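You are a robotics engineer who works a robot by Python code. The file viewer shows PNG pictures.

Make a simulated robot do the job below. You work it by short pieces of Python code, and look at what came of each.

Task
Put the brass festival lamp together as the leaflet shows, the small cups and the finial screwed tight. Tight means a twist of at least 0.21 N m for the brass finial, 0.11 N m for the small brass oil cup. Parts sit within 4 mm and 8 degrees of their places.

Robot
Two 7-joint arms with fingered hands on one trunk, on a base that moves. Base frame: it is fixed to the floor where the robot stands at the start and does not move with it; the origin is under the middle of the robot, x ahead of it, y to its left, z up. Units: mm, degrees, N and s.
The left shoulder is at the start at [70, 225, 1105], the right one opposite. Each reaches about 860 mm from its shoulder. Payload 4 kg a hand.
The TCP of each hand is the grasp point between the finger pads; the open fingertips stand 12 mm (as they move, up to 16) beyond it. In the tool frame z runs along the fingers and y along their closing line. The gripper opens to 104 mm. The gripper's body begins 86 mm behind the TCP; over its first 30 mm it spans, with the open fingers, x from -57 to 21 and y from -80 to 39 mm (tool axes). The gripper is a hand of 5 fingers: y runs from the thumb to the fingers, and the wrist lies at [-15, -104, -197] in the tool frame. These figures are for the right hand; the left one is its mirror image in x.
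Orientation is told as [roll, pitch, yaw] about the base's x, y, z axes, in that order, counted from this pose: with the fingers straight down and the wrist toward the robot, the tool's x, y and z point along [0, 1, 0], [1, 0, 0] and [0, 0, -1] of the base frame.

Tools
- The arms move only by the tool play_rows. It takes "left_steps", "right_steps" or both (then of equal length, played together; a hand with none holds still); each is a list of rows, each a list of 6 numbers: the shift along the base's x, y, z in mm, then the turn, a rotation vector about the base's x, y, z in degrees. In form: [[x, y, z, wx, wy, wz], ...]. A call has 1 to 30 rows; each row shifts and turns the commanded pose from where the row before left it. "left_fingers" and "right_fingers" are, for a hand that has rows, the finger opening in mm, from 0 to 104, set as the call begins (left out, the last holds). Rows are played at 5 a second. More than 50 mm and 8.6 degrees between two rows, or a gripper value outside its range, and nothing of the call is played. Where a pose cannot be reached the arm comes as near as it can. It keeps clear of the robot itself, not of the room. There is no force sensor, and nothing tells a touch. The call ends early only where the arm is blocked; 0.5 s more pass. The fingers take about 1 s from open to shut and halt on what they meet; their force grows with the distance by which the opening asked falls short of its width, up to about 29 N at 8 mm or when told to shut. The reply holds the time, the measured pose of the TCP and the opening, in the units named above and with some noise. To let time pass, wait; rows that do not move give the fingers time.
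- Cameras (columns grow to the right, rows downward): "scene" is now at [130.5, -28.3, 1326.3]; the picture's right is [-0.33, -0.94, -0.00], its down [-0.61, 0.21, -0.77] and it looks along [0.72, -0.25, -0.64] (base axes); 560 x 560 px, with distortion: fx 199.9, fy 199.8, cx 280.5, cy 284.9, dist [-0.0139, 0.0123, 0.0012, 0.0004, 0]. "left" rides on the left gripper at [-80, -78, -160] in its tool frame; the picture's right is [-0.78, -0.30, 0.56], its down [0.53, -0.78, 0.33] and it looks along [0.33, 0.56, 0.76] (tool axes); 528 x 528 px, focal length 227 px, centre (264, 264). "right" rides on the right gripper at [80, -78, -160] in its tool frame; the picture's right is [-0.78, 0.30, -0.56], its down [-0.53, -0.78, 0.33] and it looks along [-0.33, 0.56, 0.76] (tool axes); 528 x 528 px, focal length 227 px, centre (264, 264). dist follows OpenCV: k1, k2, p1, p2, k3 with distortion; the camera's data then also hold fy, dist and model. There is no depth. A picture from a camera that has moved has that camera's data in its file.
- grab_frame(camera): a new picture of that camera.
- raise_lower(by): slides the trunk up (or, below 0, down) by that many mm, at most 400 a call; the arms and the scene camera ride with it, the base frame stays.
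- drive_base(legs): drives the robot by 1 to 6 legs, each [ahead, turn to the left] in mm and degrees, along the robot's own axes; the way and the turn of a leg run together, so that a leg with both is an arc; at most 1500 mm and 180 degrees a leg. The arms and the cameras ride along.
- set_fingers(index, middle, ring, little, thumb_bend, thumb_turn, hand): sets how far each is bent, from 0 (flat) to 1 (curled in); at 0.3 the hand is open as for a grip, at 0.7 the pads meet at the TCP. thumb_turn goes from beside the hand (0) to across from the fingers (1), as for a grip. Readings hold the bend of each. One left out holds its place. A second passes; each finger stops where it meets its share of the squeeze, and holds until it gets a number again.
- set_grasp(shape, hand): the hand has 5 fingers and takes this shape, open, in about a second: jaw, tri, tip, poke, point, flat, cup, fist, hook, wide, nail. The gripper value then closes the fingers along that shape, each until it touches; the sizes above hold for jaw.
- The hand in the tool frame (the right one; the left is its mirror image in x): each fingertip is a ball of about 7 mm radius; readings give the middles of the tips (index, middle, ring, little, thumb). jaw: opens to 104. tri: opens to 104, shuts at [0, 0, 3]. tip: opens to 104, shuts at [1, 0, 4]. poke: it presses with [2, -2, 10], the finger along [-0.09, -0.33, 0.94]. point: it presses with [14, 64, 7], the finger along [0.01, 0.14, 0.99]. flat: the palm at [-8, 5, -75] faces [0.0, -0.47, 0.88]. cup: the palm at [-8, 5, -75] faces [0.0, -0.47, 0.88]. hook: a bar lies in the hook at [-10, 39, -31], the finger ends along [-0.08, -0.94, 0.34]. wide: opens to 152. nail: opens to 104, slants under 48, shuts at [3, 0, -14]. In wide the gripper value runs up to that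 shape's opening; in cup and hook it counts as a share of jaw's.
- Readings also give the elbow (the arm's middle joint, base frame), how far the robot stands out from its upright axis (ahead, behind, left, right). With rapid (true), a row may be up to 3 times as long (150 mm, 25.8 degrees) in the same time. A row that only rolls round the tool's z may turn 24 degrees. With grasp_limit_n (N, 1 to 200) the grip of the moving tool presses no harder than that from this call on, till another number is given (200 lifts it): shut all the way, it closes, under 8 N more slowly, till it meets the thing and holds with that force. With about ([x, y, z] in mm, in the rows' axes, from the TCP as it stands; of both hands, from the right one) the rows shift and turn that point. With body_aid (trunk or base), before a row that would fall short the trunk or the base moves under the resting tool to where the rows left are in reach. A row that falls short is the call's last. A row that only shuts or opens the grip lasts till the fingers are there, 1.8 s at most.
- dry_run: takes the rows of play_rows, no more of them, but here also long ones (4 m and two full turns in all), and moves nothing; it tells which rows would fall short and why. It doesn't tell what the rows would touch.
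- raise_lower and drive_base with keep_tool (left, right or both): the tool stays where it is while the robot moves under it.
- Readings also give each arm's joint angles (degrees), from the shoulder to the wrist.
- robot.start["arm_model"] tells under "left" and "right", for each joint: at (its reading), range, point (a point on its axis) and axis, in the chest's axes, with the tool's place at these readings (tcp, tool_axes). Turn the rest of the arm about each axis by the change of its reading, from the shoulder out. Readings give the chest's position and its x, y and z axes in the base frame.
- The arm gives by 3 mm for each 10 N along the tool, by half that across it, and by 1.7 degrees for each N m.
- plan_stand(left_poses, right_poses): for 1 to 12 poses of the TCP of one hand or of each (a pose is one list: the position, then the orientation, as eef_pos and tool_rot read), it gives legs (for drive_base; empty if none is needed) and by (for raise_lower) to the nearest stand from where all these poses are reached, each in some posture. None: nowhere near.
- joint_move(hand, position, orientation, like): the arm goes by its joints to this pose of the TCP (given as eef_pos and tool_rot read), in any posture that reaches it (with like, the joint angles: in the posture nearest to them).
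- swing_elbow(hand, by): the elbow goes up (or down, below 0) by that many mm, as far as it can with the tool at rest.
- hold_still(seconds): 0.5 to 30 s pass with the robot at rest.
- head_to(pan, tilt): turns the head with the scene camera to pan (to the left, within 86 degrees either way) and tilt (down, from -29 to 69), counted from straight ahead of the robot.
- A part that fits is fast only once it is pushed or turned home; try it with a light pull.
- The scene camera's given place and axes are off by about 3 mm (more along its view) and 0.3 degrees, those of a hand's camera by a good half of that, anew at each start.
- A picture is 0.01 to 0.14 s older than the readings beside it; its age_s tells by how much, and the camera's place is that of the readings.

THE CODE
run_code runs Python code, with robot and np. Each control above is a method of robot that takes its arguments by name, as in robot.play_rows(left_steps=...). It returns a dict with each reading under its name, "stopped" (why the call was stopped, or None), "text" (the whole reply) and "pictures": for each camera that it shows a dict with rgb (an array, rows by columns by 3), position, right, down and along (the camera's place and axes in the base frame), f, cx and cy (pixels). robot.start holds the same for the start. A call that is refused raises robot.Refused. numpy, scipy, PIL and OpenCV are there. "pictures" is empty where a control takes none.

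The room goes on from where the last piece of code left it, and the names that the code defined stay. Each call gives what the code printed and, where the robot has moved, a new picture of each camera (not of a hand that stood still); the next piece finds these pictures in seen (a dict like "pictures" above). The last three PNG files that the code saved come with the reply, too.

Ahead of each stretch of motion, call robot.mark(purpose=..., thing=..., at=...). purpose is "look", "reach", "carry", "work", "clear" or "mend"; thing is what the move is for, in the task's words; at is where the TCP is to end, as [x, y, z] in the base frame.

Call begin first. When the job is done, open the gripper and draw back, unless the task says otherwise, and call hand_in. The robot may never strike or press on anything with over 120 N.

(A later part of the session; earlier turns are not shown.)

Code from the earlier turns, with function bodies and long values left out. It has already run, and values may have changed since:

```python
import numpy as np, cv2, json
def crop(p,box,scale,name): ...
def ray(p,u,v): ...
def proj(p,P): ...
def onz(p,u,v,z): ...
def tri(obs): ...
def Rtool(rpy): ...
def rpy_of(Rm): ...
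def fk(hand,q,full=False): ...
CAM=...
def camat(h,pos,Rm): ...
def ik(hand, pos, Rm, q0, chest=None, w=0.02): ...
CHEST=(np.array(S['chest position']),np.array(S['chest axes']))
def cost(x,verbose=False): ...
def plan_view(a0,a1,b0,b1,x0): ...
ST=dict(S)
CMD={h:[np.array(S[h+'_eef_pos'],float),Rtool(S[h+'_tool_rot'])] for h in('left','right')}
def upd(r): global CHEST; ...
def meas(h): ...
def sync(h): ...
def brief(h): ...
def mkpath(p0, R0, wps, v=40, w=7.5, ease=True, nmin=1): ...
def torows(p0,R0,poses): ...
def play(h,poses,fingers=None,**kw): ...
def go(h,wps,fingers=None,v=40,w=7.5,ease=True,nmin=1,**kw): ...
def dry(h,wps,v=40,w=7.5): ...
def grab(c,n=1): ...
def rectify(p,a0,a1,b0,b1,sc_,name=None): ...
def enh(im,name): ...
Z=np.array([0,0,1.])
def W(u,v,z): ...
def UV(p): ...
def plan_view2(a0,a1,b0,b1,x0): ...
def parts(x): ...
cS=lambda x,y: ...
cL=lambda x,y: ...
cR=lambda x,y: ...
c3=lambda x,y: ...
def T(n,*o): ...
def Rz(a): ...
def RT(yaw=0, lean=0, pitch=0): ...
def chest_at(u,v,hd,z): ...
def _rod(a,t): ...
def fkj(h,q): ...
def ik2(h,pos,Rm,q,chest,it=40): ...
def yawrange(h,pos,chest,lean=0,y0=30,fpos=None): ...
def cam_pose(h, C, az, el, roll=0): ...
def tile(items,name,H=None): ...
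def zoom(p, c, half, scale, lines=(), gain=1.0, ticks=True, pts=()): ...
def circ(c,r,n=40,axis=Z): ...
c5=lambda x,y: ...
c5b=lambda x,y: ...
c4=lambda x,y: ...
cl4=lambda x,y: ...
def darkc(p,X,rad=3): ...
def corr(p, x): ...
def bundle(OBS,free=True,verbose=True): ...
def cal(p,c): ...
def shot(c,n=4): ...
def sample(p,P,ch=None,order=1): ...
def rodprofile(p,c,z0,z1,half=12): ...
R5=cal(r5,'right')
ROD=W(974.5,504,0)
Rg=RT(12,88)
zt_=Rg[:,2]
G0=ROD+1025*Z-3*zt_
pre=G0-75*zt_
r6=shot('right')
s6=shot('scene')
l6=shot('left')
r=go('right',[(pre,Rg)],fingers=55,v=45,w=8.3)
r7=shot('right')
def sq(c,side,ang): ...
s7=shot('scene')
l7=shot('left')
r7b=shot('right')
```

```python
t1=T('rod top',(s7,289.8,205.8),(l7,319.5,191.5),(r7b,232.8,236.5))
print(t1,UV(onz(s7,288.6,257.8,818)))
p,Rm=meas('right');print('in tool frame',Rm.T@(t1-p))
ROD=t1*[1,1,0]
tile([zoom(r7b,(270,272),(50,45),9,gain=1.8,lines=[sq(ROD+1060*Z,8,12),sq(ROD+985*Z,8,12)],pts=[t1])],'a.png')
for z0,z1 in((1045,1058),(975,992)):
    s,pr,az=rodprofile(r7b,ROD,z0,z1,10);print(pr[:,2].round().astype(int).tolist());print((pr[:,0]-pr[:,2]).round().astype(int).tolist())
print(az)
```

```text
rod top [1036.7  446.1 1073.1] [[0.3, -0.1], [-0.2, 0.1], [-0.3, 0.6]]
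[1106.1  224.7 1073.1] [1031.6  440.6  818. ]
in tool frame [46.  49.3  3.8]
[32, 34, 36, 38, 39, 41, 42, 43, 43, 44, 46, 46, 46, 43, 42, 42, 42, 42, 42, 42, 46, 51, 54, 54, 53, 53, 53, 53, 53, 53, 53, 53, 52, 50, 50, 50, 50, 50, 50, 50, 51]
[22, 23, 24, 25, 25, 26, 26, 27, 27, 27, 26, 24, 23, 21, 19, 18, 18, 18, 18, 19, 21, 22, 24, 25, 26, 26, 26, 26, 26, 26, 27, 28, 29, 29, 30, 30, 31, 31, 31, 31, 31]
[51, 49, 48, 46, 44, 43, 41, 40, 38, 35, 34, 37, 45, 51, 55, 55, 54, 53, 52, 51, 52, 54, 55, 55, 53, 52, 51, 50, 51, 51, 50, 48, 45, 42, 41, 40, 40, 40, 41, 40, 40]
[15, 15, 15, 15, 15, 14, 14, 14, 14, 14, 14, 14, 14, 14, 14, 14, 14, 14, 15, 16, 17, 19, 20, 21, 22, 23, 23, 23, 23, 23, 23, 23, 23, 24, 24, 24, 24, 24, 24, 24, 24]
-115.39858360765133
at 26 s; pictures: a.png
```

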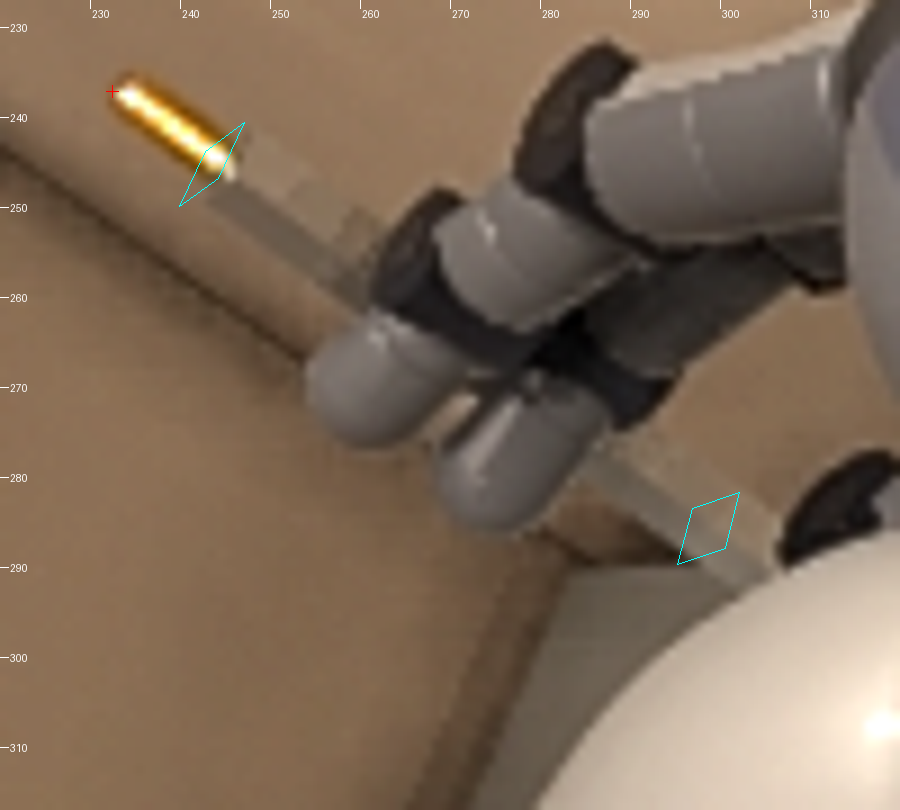

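```python
ROD=W(1036.3,445.6,0)
Rg=RT(13,88);zt_=Rg[:,2];yt_=Rg[:,1]
G0=ROD+1030*Z-3.5*zt_
p0=CMD['right'][0]
wps=[(p0-22*zt_-2*yt_,Rg),(G0-24*zt_-12*yt_,Rg),(G0-14*zt_,Rg),(G0,Rg)]
d=dry('right',wps+[(G0+25*Z,Rg)],v=20)
if 'every row' in d['text']:
    robot.mark(purpose="mend",thing="lamp foot with rod",at=G0.tolist())
    r=go('right',wps,v=15)
    r8=shot('right');s8=shot('scene');l8=shot('left')
    tile([zoom(r8,(255,295),(60,60),7,gain=1.8,lines=[sq(ROD+1058*Z,8,12),sq(ROD+1000*Z,8,12)],pts=[t1])],'a.png')
    print(ST['right_fingertips'])
```

```text
every row is in reach
right fingertips at the last pose, as now bent (base frame): [[1140.0, 227.0, 1064.0], [1139.0, 227.0, 1047.0], [1100.0, 166.0, 1032.0], [1099.0, 159.0, 1020.0], [1070.0, 225.0, 1055.0]]
right t 27.5 pos [1107.0, 222.8, 1029.1] rot [87.9, 0.2, 1.1] w 54.3 q [53.9, 25.7, -1.9, 32.9, 104.1, -31.1, 0.6] err [ 1.4  2.  -1. ] [-0.1  0.2 -0.1] stopped None
[[9.3, 34.2, 4.4], [-7.8, 33.1, 3.9], [-24.2, -7.0, -55.4], [-36.7, -7.5, -61.4], [0.1, -35.4, 3.1]]
at 28 s; pictures: scene, right, a.png
```

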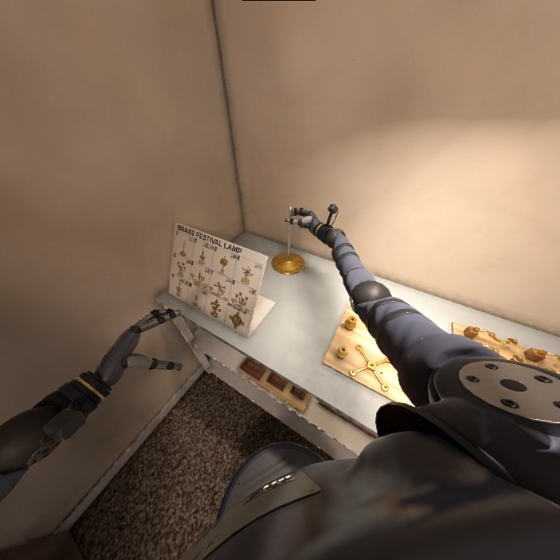

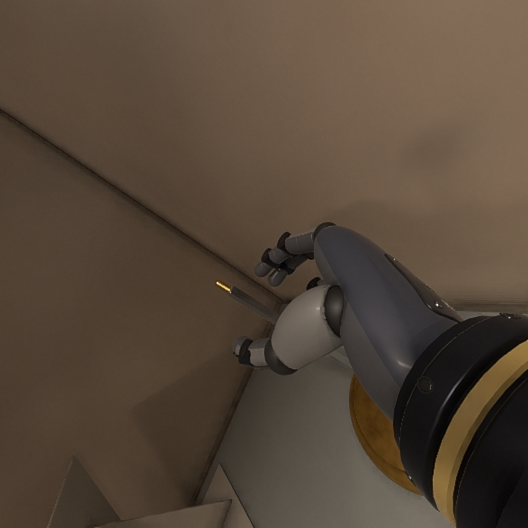

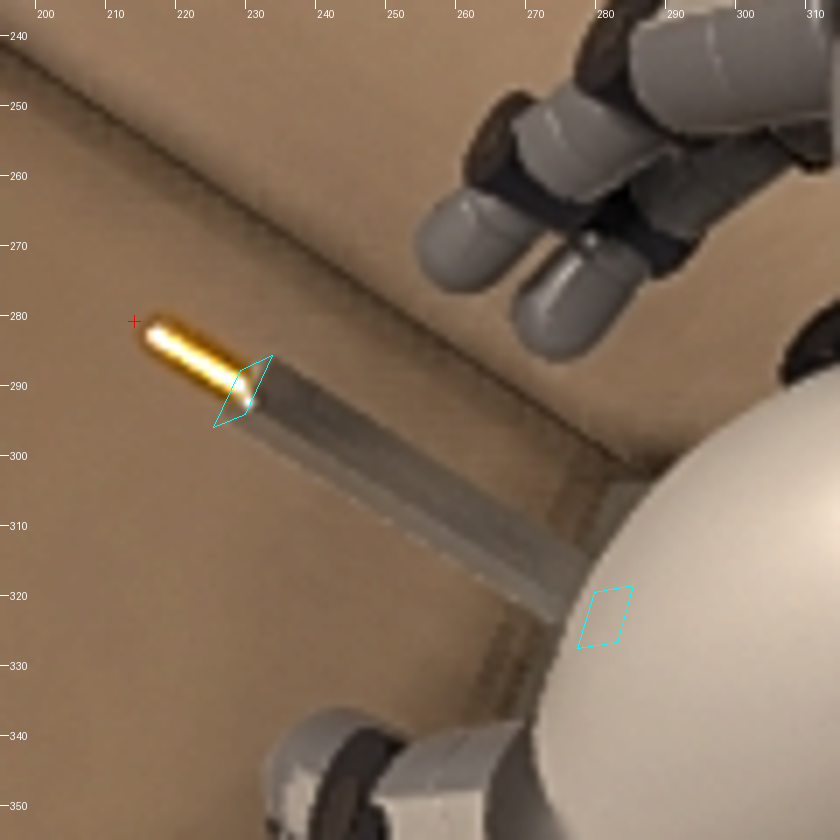

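```python
t2=T('rod top',(s7,289.8,205.8),(l7,319.5,191.5),(r7b,232.8,236.5),(r8,215.3,281.8))
p,Rm=meas('right');o,d=ray(r8,215.3,281.8)
print('in tool',Rm.T@(t2-p),Rm.T@(onz(r8,215.3,281.8,1073)-p))
q=t2*[1,1,0]+Z*p[2];print(Rm.T@(q-p))
r=play('right',[tuple(CMD['right'])],fingers=0);brief('right');print(ST['right_fingertips'],ST['right_bend'])
r9=shot('right')
tile([zoom(r9,(255,295),(60,60),7,gain=1.8,lines=[sq(ROD+1058*Z,8,12),sq(ROD+1000*Z,8,12)],pts=[t1])],'a.png')
```

```text
rod top [1036.7  446.  1072.8] [[0.3, -0.1], [-0.2, 0.2], [-0.1, 0.9], [-0.8, -0.7]]
in tool [43.8 -1.1  0.2] [43.8 -3.1 -3.5]
[ 0.1 -1.   1.8]
right t 30.9 pos [1106.4, 222.9, 1028.6] rot [87.8, 0.3, 1.1] w 0.0 q [53.6, 25.8, -2.2, 33.4, 103.8, -30.7, 1.3] err [ 0.8  2.1 -1.5] [-0.2  0.3 -0.1] stopped None
[[9.5, 6.3, 3.8], [-8.3, 5.8, 3.6], [-25.7, -5.6, -64.0], [-37.1, -7.2, -68.9], [-0.4, -9.8, 2.1]] [0.69, 0.7, 1.0, 1.0, 0.68, 1.0]
at 31 s; pictures: scene, right, a.png
```

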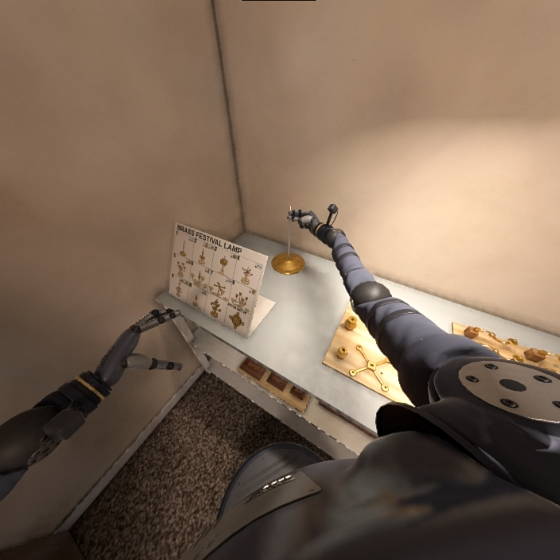

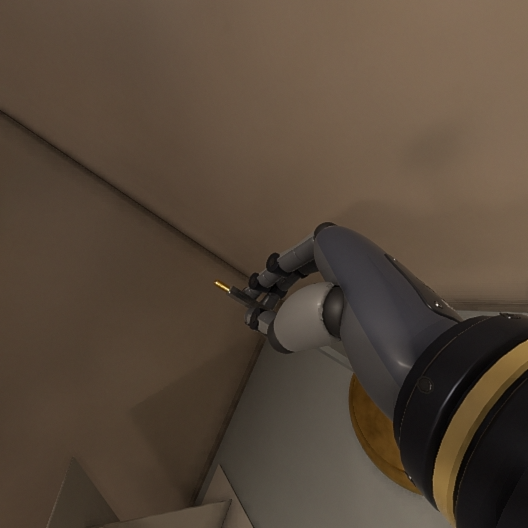

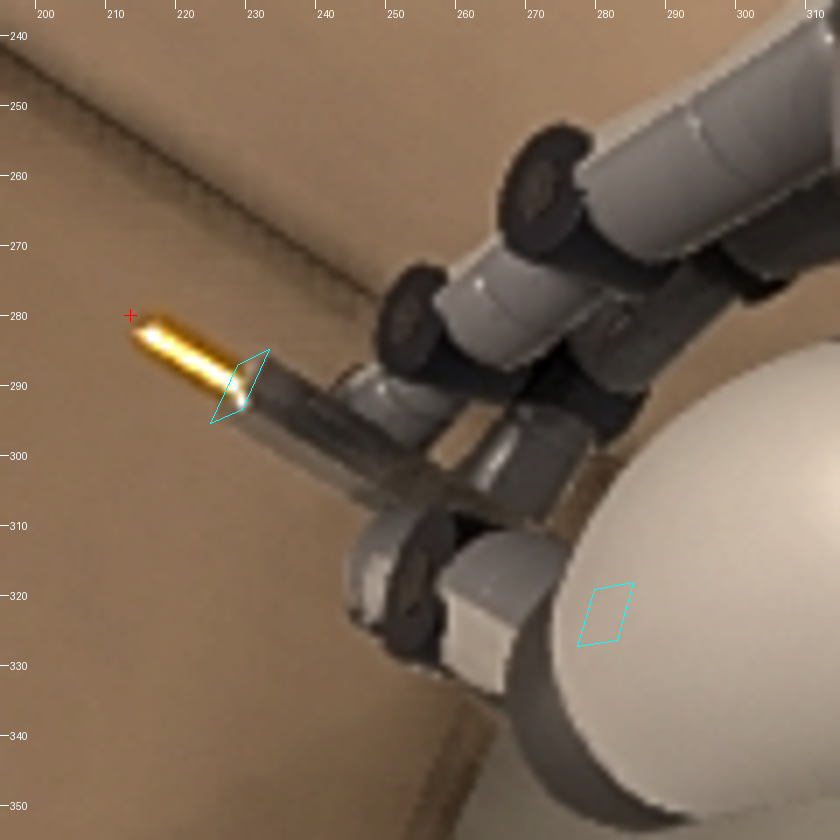

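```python
robot.mark(purpose="carry",thing="lamp foot with rod",at=W(680,205,1030).tolist())
r=go('right',[(G0+15*Z,Rg)],v=6);print(ST['right_fingertips'],ST['right_bend'])
r10=shot('right');s10=shot('scene')
tile([zoom(r10,(255,295),(60,60),7,gain=1.8),zoom(s10,(295,240),(35,45),7)],'a.png')
```

```text
right t 32.7 pos [1106.9, 223.2, 1043.1] rot [87.7, 0.5, 1.1] w 0.0 q [52.6, 27.4, -5.2, 38.6, 100.6, -29.1, 9.2] err [ 1.3  2.4 -2. ] [-0.3  0.5 -0.1] stopped None
[[8.4, 5.6, 3.8], [-8.1, 6.1, 2.4], [-25.0, -4.2, -66.1], [-37.2, -6.0, -71.1], [-2.1, -9.6, 2.2]] [0.7, 0.71, 1.0, 1.0, 0.67, 1.0]
at 33 s; pictures: scene, right, a.png
```

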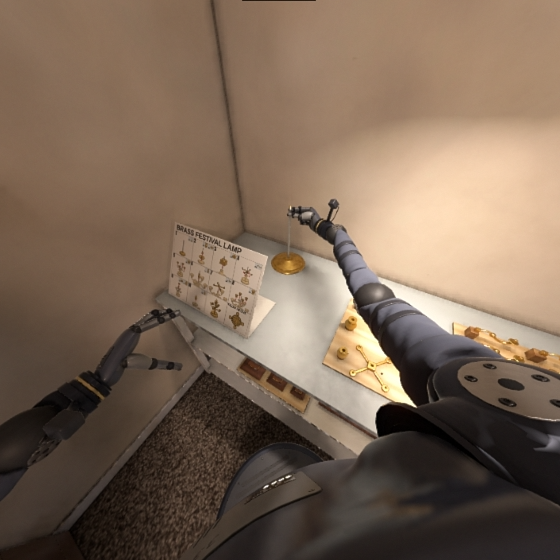

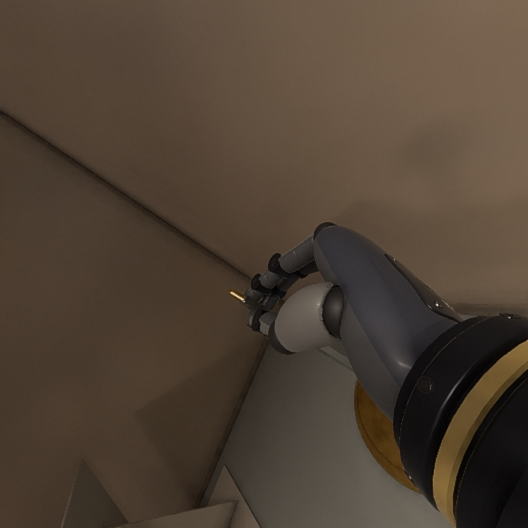

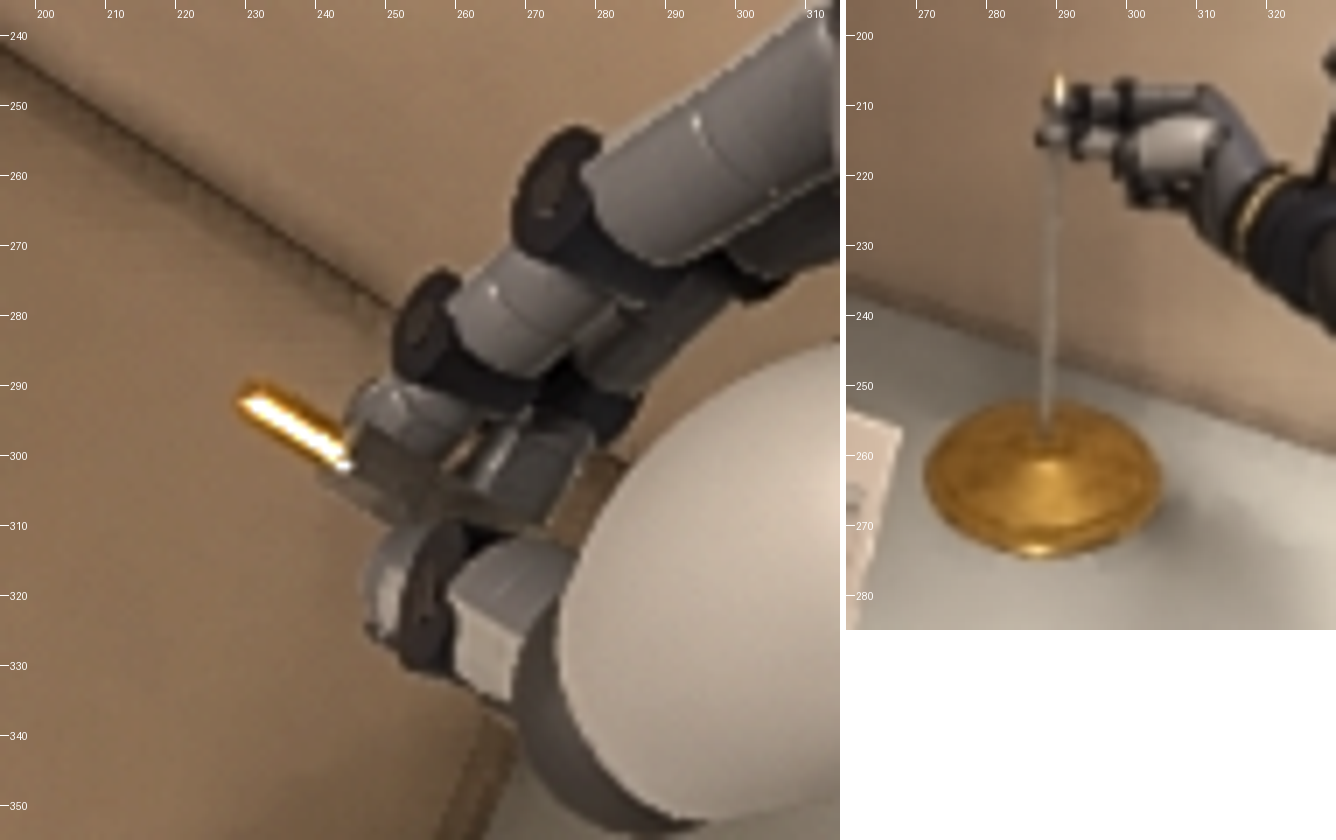

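```python
def ball(p,c,r):
    return circ(c,r,24,axis=c-p['position'])
def toolpose(p,h='right'):
    # tool pose that belongs to a picture
    q=p.get('raw',p);c=CAM[h];Rm=np.stack([q['right'],q['down'],q['along']],1)@np.linalg.inv(np.stack([c['r'],c['d'],c['a']],1))
    return q['position']-Rm@c['p'],Rm
for nm,p_ in(('r8',r8),('r9',r9),('r10',r10)):
    print(nm,toolpose(p_)[0],rpy_of(toolpose(p_)[1]))
p,Rm=meas('right');q=r10['raw'];print(Rm.T@(q['position']-p),CAM['right']['p'])
p8,R8=toolpose(r8);p10,R10=toolpose(r10)
t8=[[9.3,34.2,4.4],[-7.8,33.1,3.9],[0.1,-35.4,3.1]];t10=[ST['right_fingertips'][i] for i in(0,1,4)]
tile([zoom(r8,(258,305),(35,55),8,gain=1.8,lines=[ball(r8,p8+R8@t,7) for t in t8]),zoom(r10,(258,305),(35,55),8,gain=1.8,lines=[ball(r10,p10+R10@t,7) for t in t10])],'a.png')
```

```text
r8 [1106.9  221.1 1031.2] [88.   0.3  1.2]
r9 [1107.3  222.8 1030.1] [87.8  0.4  1.1]
r10 [1107.9  222.4 1045.4] [87.7  0.5  1.1]
[  80.4  -77.3 -160.8] [  78.1  -78.2 -160. ]
at 33 s; pictures: a.png
```

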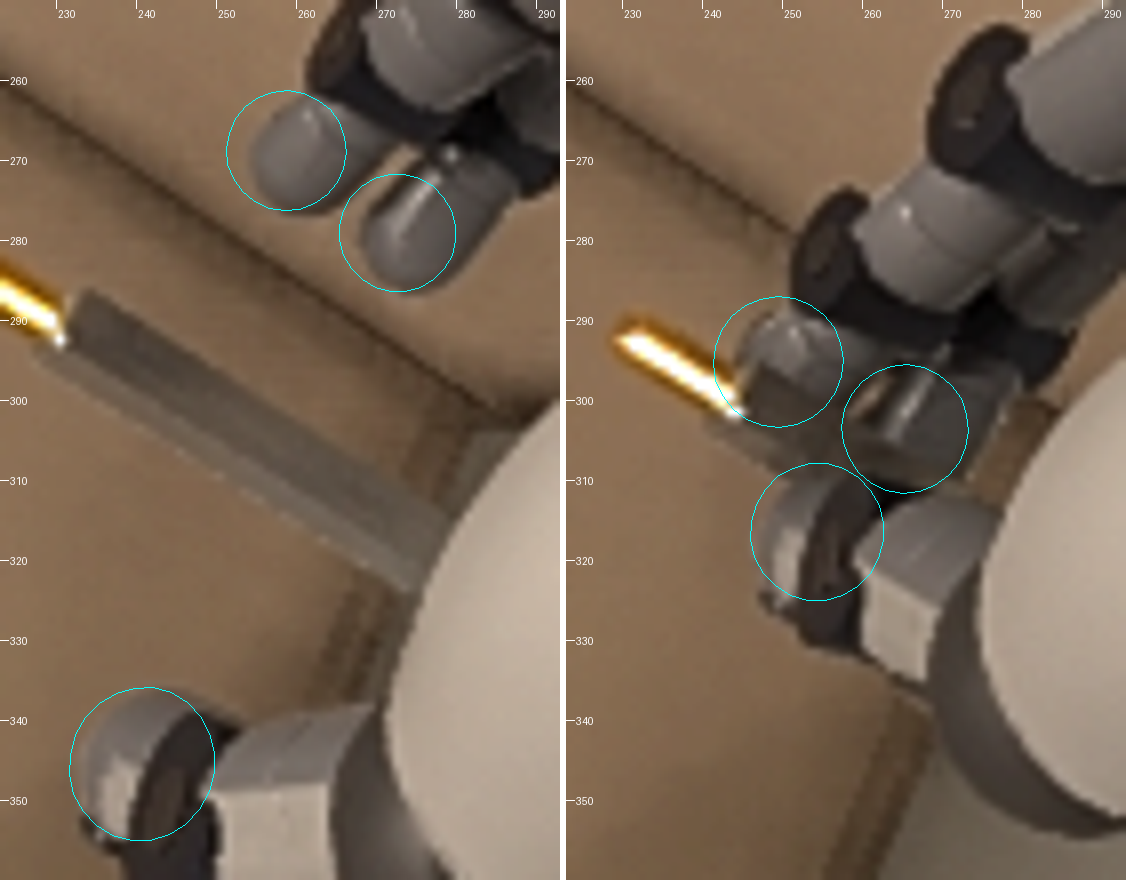

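```python
CAM['right']=dict(p=np.array([80,-78,-160.]),r=np.array([-0.7768,0.2957,-0.5561]),d=np.array([-0.5341,-0.7772,0.3327]),a=np.array([-0.3338,0.5554,0.7616]))
CAM['left']=dict(p=np.array([-80,-78,-160.]),r=np.array([-0.7768,-0.2957,0.5561]),d=np.array([0.5341,-0.7772,0.3327]),a=np.array([0.3338,0.5554,0.7616]))
G1=G0-25*Z-3*zt_
dry('right',[(G1,Rg)])
robot.mark(purpose="mend",thing="lamp foot with rod",at=G1.tolist())
r=go('right',[(G0+12*Z,Rg),(G1,Rg)],fingers=24,v=12);print(ST['right_fingertips'],ST['right_bend'])
r11=shot('right')
r=upd(robot.set_fingers(hand='right',index=0.85,middle=0.85,thumb_bend=0.85));brief('right');print(ST['right_fingertips'],ST['right_bend'])
r12=shot('right')
def tipsl(p,h='right',ids=(0,1,4)):
    pp,Rm=toolpose(p,h);return [ball(p,pp+Rm@ST[h+'_fingertips'][i],7.8 if i==4 else 6.3) for i in ids]
tile([zoom(r11,(240,295),(45,45),7,gain=1.8),zoom(r12,(240,295),(45,45),7,gain=1.8,lines=tipsl(r12))],'a.png')
print(toolpose(r11)[0],toolpose(r12)[0],G1)
```

```text
every row is in reach
right fingertips at the last pose, as now bent (base frame): [[1111.0, 224.0, 1013.0], [1112.0, 222.0, 997.0], [1103.0, 152.0, 982.0], [1101.0, 147.0, 970.0], [1096.0, 221.0, 1003.0]]
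right t 34.2 pos [1104.5, 218.8, 1008.7] rot [88.1, 0.0, 1.2] w 27.5 q [53.2, 24.4, 2.0, 30.0, 105.9, -32.6, -5.9] err [-1.2  1.   3.5] [ 0.1  0.  -0. ] stopped None
[[8.9, 18.4, 4.1], [-9.5, 18.3, 3.2], [-24.6, -6.5, -57.6], [-36.7, -8.0, -61.6], [-0.5, -19.8, 1.7]] [0.61, 0.61, 0.97, 0.96, 0.59, 1.0]
right t 35.4 pos [1103.6, 215.9, 1007.2] rot [88.1, 0.3, 1.1] w 0.2 q [52.8, 24.6, 1.9, 30.4, 105.9, -32.6, -5.5] err [-2.1 -1.9  2. ] [ 0.1  0.3 -0.1] stopped None
[[5.8, 7.9, 1.1], [-9.0, -1.1, -8.4], [-25.6, -6.6, -55.7], [-36.0, -8.1, -62.0], [3.8, -0.2, -2.3]] [0.71, 0.75, 0.95, 0.96, 0.68, 1.0]
[1104.5  219.  1008.9] [1104.7  214.5 1007.6] [1105.7  217.8 1005.2]
at 35 s; pictures: scene, right, left, a.png
```

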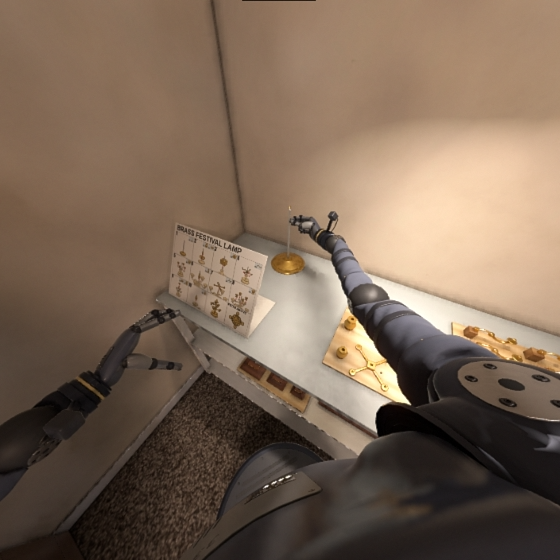

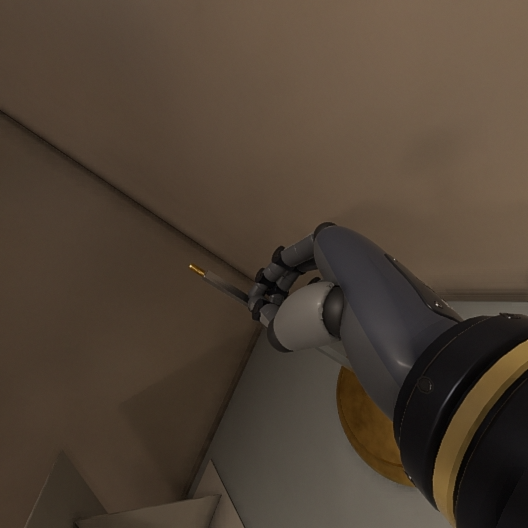

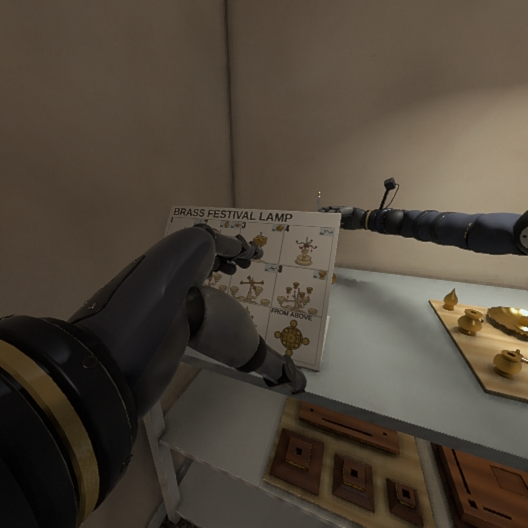

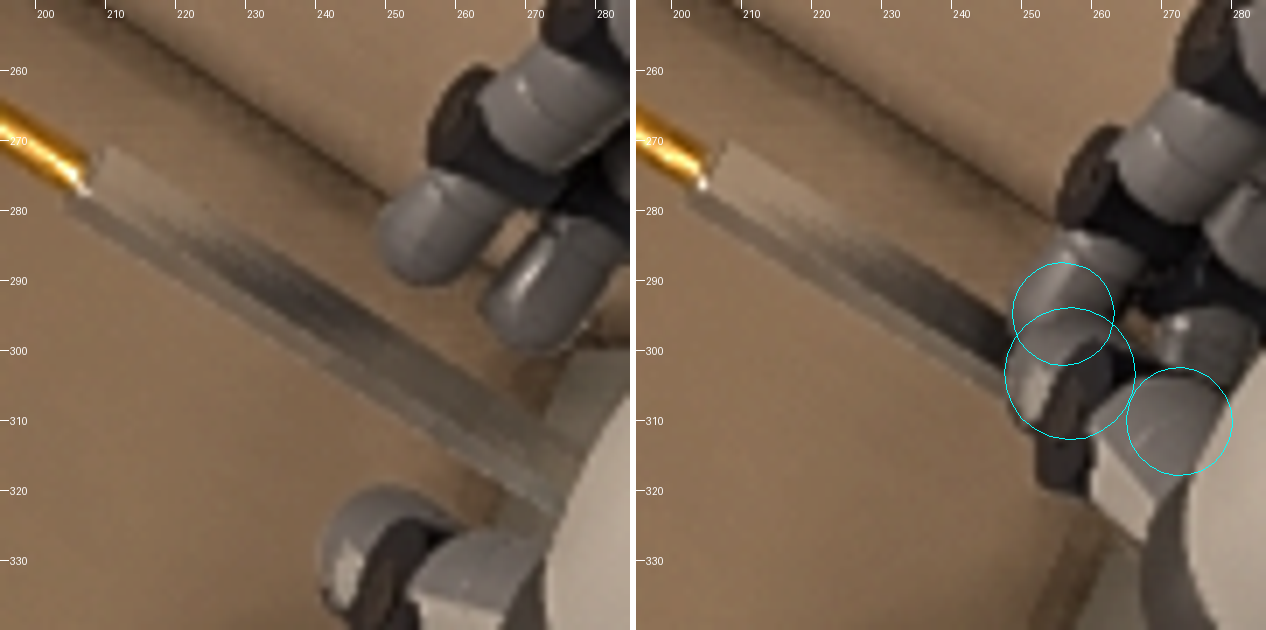

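```python
s12=shot('scene');l12=shot('left');r12b=shot('right')
tile([zoom(s7,(295,240),(30,45),7),zoom(s12,(295,240),(30,45),7),zoom(l7,(322,200),(14,20),10),zoom(l12,(322,200),(14,20),10)],'a.png')
tile([zoom(r11,(198,270),(20,20),12,pts=[t2],gain=1.5),zoom(r12b,(198,270),(20,20),12,pts=[t2],gain=1.5)],'b.png')
print(toolpose(r12b)[0])
```

```text
[1104.7  214.5 1007.6]
at 35 s; pictures: a.png, b.png
```

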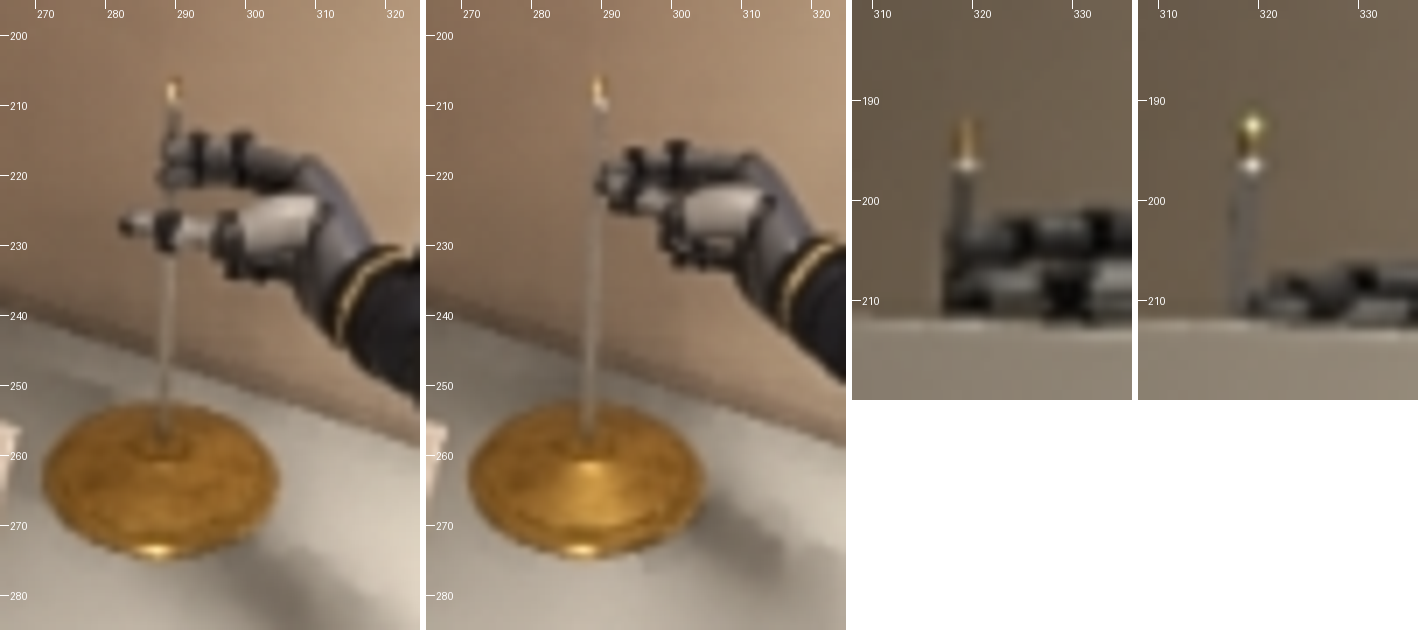

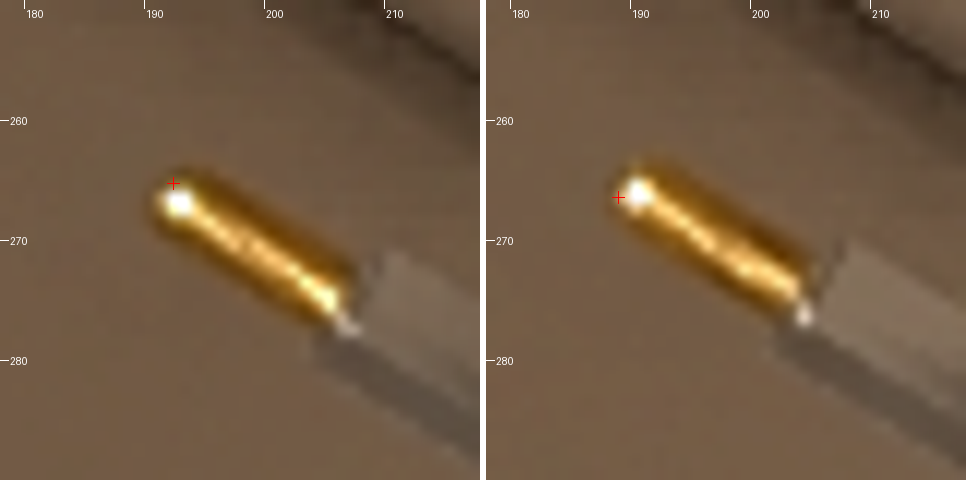

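```python
robot.mark(purpose="mend",thing="lamp foot with rod",at=(ROD+890*Z).tolist())
r=go('right',[(G1-16*zt_,Rg)],fingers=40,v=8)
r=upd(robot.set_grasp(shape='hook',hand='right'))
r=upd(robot.raise_lower(by=-100));sync('left');sync('right')
print(r['text'])
r13=shot('right')
```

```text
right t 36.9 pos [1106.0, 201.9, 1004.1] rot [88.0, 0.2, 1.1] w 40.7 q [51.3, 25.8, 2.4, 32.0, 105.9, -33.5, -4.7] err [ 0.   0.1 -1.7] [-0.   0.2 -0.1] stopped None
t: 40.3
left_eef_pos: [495.6, 310.6, 903.9]
left_tool_rot: [-47.2, -32.6, 29.4]
left_width: 103.8
left_shape: jaw
left_bend: [0.3, 0.3, 0.3, 0.3, 0.3, 0.97]
left_fingertips: [[-6.4, 57.5, 2.2], [11.4, 58.9, 3.7], [28.0, 60.0, -0.4], [42.9, 57.0, -18.1], [0.0, -58.3, 1.8]]
left_joint angles: [14.1, 60.3, -37.3, 130.9, 44.4, -12.2, 49.4]
left_elbow: [-23.4, 403.2, 939.7]
right_eef_pos: [1106.8, 202.2, 906.8]
right_tool_rot: [88.1, 0.0, 1.1]
right_width: 39.8
right_shape: hook
right_bend: [0.59, 0.52, 0.58, 0.68, 0.77, 0.14]
right_fingertips: [[7.7, 33.4, -16.1], [-10.7, 37.1, -10.0], [-28.1, 31.7, -16.4], [-47.5, 21.1, -31.0], [48.8, 48.0, -40.9]]
right_joint angles: [51.7, 26.4, 0.4, 31.6, 108.3, -33.1, -5.2]
right_elbow: [714.8, -102.2, 936.6]
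trunk travel left (down, up): [-599.0, 341.0]
robot x, y, heading: [236.5, -49.5, 43.7]
stands out: [846.0, 270.0, 584.0, 540.0]
chest position: [232.6, -51.1, 1104.3]
chest axes: [[0.7246, 0.6892, 0.0002], [-0.6892, 0.7246, 0.0], [-0.0001, -0.0001, 1.0]]
head pan, tilt: [-25.1, 45.0]
at 40 s; pictures: scene, right, left
```

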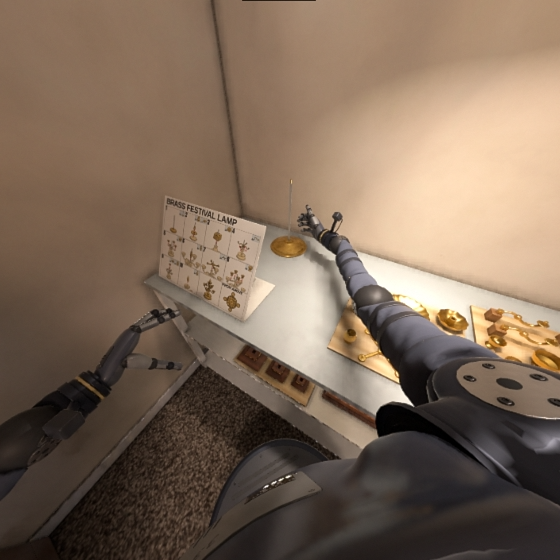

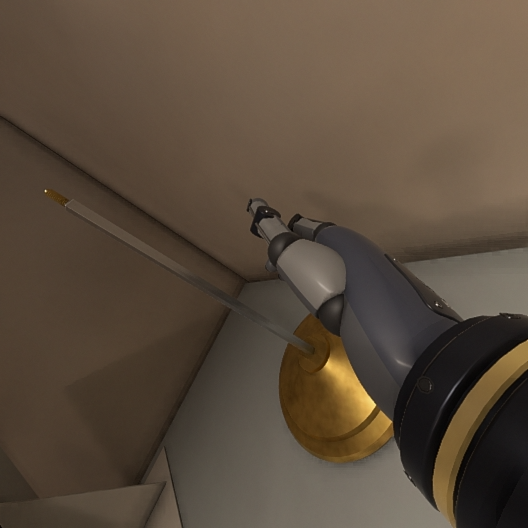

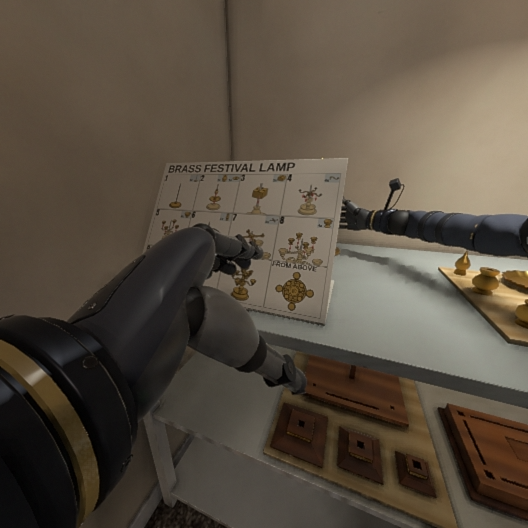

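```python
d=dry('right',[(W(900,300,905),RT(-10,80))])
print(d.keys())
print(UV(ST['right_elbow']))
def armpts(h='right'):
    q=ST[h+'_joint angles'];T_,Ro,pts,J=fkj(h,q);cp,ca=CHEST
    return UV(pts@ca+cp),UV(T_@ca+cp)
print(armpts(),UV(ST['right_eef_pos']))
tile([zoom(r13,(320,360),(90,110),4.5,gain=1.5,lines=[circ(ROD+785*Z,85),circ(ROD+818*Z,18)])],'a.png')
```

```text
every row is in reach
right fingertips at the last pose, as now bent (base frame): [[967.0, 85.0, 914.0], [972.0, 86.0, 896.0], [963.0, 80.0, 879.0], [947.0, 68.0, 863.0], [975.0, 63.0, 959.0]]
dict_keys(['stopped', 'text', 'every row is in reach', 'right fingertips at the last pose, as now bent (base frame)', 'pictures'])
[720.6  46.1 936.6]
(array([[ 405.2,  -33. , 1104.4],
       [ 462.8,  -72.8, 1104.4],
       [ 538.5,  -40.5, 1049.5],
       [ 722.5,   44.8,  937.1],
       [ 807.7,   93.4,  911.9],
       [ 984.4,  207.5,  899.3],
       [1006.8,  257.8,  897.9]]), array([1041.9,  423.6,  907.9])) [1042.1  424.3  906.8]
at 40 s; pictures: scene, a.png
```

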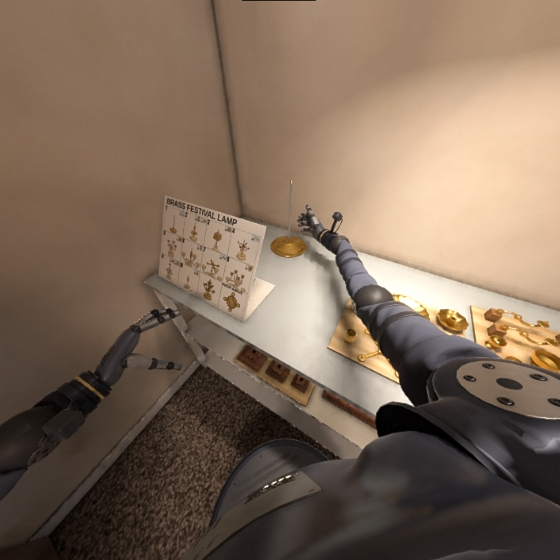

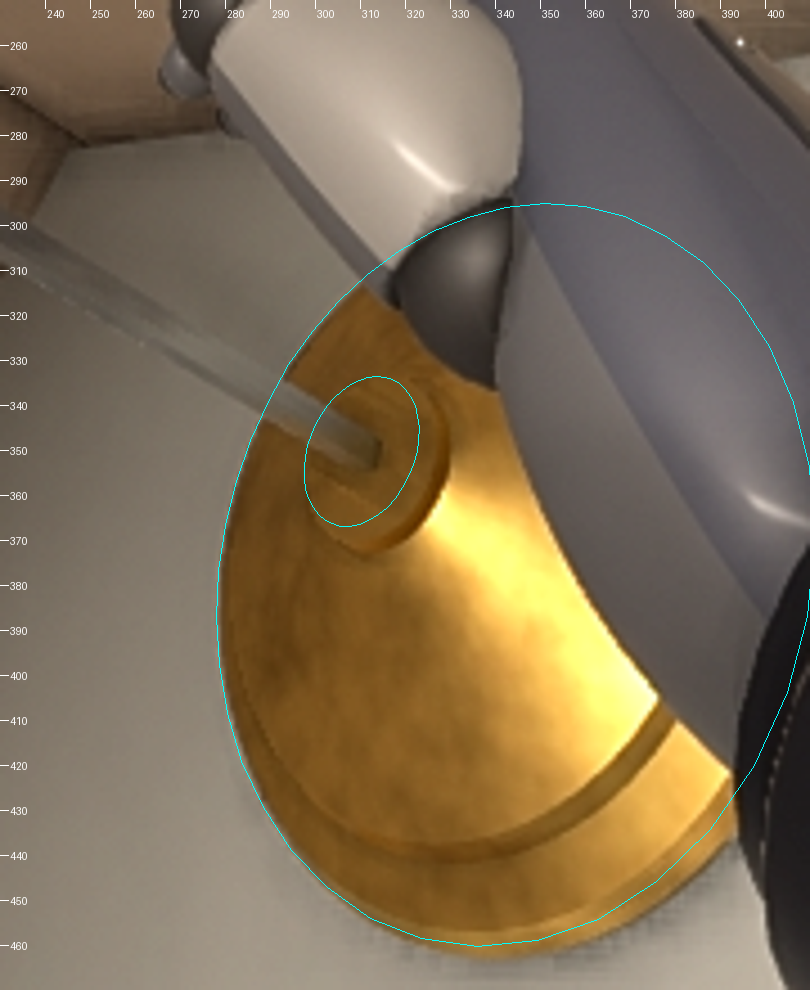

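```python
def rodpose(u,v,yaw,lean=81,zc=880,off=(-10,18,-47)):
    Rm=RT(yaw,lean);p=W(u,v,0)-Rm@np.array(off);p[2]=zc;return p,Rm
pa=rodpose(1036.5,445.6,-3,84,895,(-10,12,-5));pb=rodpose(1036.5,445.6,-10)
print(UV(pb[0]),UV(pb[0]+pb[1]@[-15,-104,-197]))
d=dry('right',[pa,pb],v=20)
if 'every row' in d['text']:
    robot.mark(purpose="mend",thing="lamp foot with rod",at=pb[0].tolist())
    r=upd(robot.set_grasp(shape='jaw',hand='right'))
    r=go('right',[pa,pb],v=18,w=5)
    print(armpts()[0][3:6]);r14=shot('right')
```

```text
[1027.1  496.   880. ] [890.5 320.1 896. ]
every row is in reach
right fingertips at the last pose, as now bent (base frame): [[1131.0, 251.0, 889.0], [1136.0, 252.0, 871.0], [1127.0, 246.0, 854.0], [1112.0, 234.0, 837.0], [1139.0, 228.0, 934.0]]
right t 43.4 pos [1106.7, 276.7, 878.9] rot [81.4, -0.1, -21.5] w 102.9 q [50.8, 7.7, 14.7, 39.5, 14.8, -7.8, 63.1] err [-0.1  1.2 -1.1] [ 0.3 -0.2  0.3] stopped None
[[654.2 117.8 912.9]
 [728.7 183.5 893.8]
 [889.9 319.2 895.3]]
at 43 s; pictures: scene, right
```

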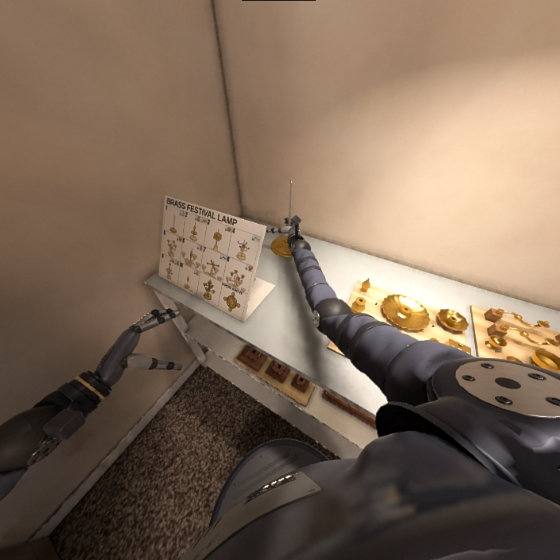

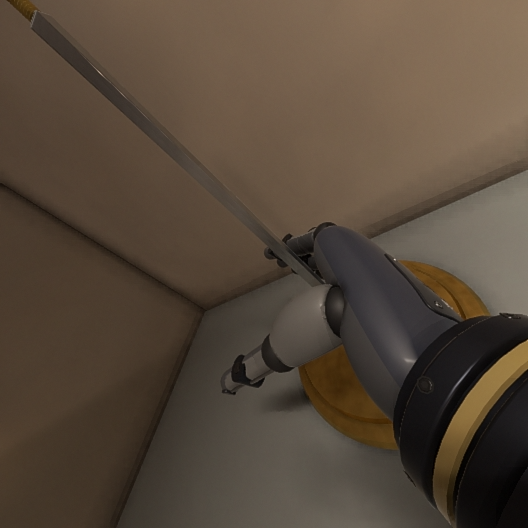

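```python
r=upd(robot.set_fingers(hand='right',index=1,middle=1,ring=1));print(ST['right_fingertips'],ST['right_bend'])
r15=shot('right')
r=upd(robot.swing_elbow(hand='right',by=130));brief('right');print(r['stopped'],armpts()[0][3:6])
r16=shot('right');s16=shot('scene')
```

```text
[[8.4, 6.3, 3.7], [-10.3, 2.1, -9.4], [-27.6, 1.6, -4.5], [-43.4, 56.8, -18.7], [-0.6, -60.3, 1.5]] [0.69, 0.75, 0.73, 0.3, 0.33, 0.97]
right t 47.8 pos [1111.2, 274.4, 877.7] rot [80.9, 0.0, -21.0] w 24.3 q [79.8, -3.3, 121.7, 38.5, 21.9, -28.8, -53.9] err [ 4.4 -1.1 -2.3] [-0.1  0.   0.8] stopped None
None [[ 645.6  196.  1032.6]
 [ 722.6  247.8  992.2]
 [ 895.2  318.2  893.8]]
at 48 s; pictures: scene, right
```

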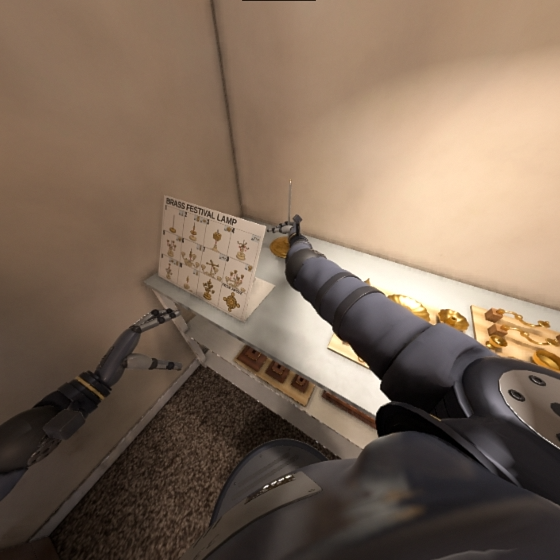

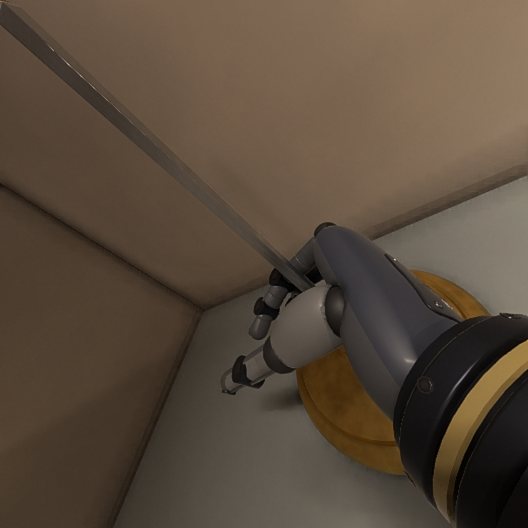

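```python
print(r['text'])
tile([zoom(r15,(290,310),(70,80),4.5,gain=1.6),zoom(r16,(290,310),(70,80),4.5,gain=1.6,lines=tipsl(r16,ids=(0,1,2,3,4))+[np.array([ROD+815*Z,ROD+1075*Z])])],'a.png')
```

```text
t: 47.8
left_eef_pos: [496.3, 310.0, 903.4]
left_tool_rot: [-47.2, -32.6, 29.1]
left_width: 103.8
left_shape: jaw
left_bend: [0.3, 0.3, 0.3, 0.3, 0.3, 0.97]
left_fingertips: [[-6.4, 57.5, 2.2], [11.4, 58.9, 3.7], [28.0, 60.0, -0.4], [42.9, 57.0, -18.1], [0.0, -58.3, 1.8]]
left_joint angles: [14.0, 60.2, -37.1, 131.0, 44.3, -12.3, 49.4]
left_elbow: [-24.2, 402.1, 934.6]
right_eef_pos: [1111.2, 274.4, 877.7]
right_tool_rot: [80.9, 0.0, -21.0]
right_width: 24.3
right_shape: fingers
right_bend: [0.82, 1.0, 0.95, 0.3, 0.33, 0.99]
right_fingertips: [[2.1, -25.3, -16.2], [-10.3, -6.8, -57.9], [-16.2, -20.2, -52.7], [-43.4, 56.8, -18.7], [-0.6, -60.3, 1.5]]
right_joint angles: [79.8, -3.3, 121.7, 38.5, 21.9, -28.8, -53.9]
right_elbow: [670.1, 57.5, 1035.1]
trunk travel left (down, up): [-599.0, 341.0]
robot x, y, heading: [236.5, -49.5, 43.7]
stands out: [868.0, 270.0, 582.0, 446.0]
chest position: [233.7, -49.6, 1102.1]
chest axes: [[0.7247, 0.6891, -0.0015], [-0.6891, 0.7247, 0.0012], [0.0019, 0.0002, 1.0]]
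head pan, tilt: [-25.1, 45.0]
at 48 s; pictures: a.png
```

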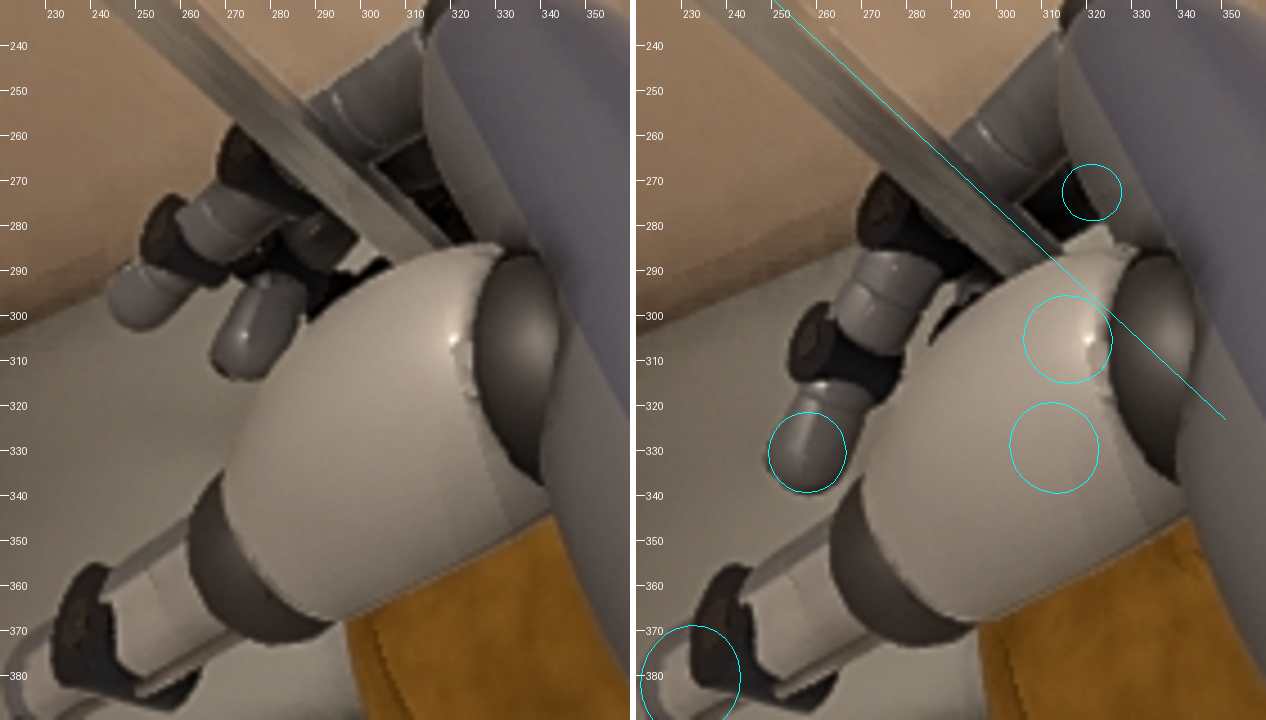

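```python
robot.mark(purpose="carry",thing="lamp foot with rod",at=rodpose(680,205,-30)[0].tolist())
pc=rodpose(1036.5-32,445.6-32,-10)
r=go('right',[pc],v=12);print(armpts()[0][3:6],ST['right_bend'],ST['right_fingertips'])
r17=shot('right');s17=shot('scene');l17=shot('left')
RODc=W(1004.5,413.6,0)
tile([zoom(s17,RODc+930*Z,(40,55),6,lines=[circ(RODc+785*Z,86),np.array([RODc+815*Z,RODc+1075*Z])])],'a.png')
```

```text
right t 49.3 pos [1071.4, 253.5, 879.0] rot [81.2, 0.0, -21.0] w 23.8 q [88.5, -8.2, 134.6, 59.3, 15.0, -41.9, -58.4] err [ 2.4  2.8 -1. ] [ 0.2 -0.1  0.8] stopped None
[[ 623.5  218.6 1080.5]
 [ 700.7  254.4 1025.7]
 [ 862.1  290.3  895. ]] [0.83, 1.0, 0.99, 0.3, 0.33, 0.99] [[1.7, -26.3, -18.5], [-8.7, -6.4, -57.8], [-17.3, -16.7, -59.8], [-43.4, 56.8, -18.7], [-0.6, -60.3, 1.5]]
at 49 s; pictures: scene, right, a.png
```

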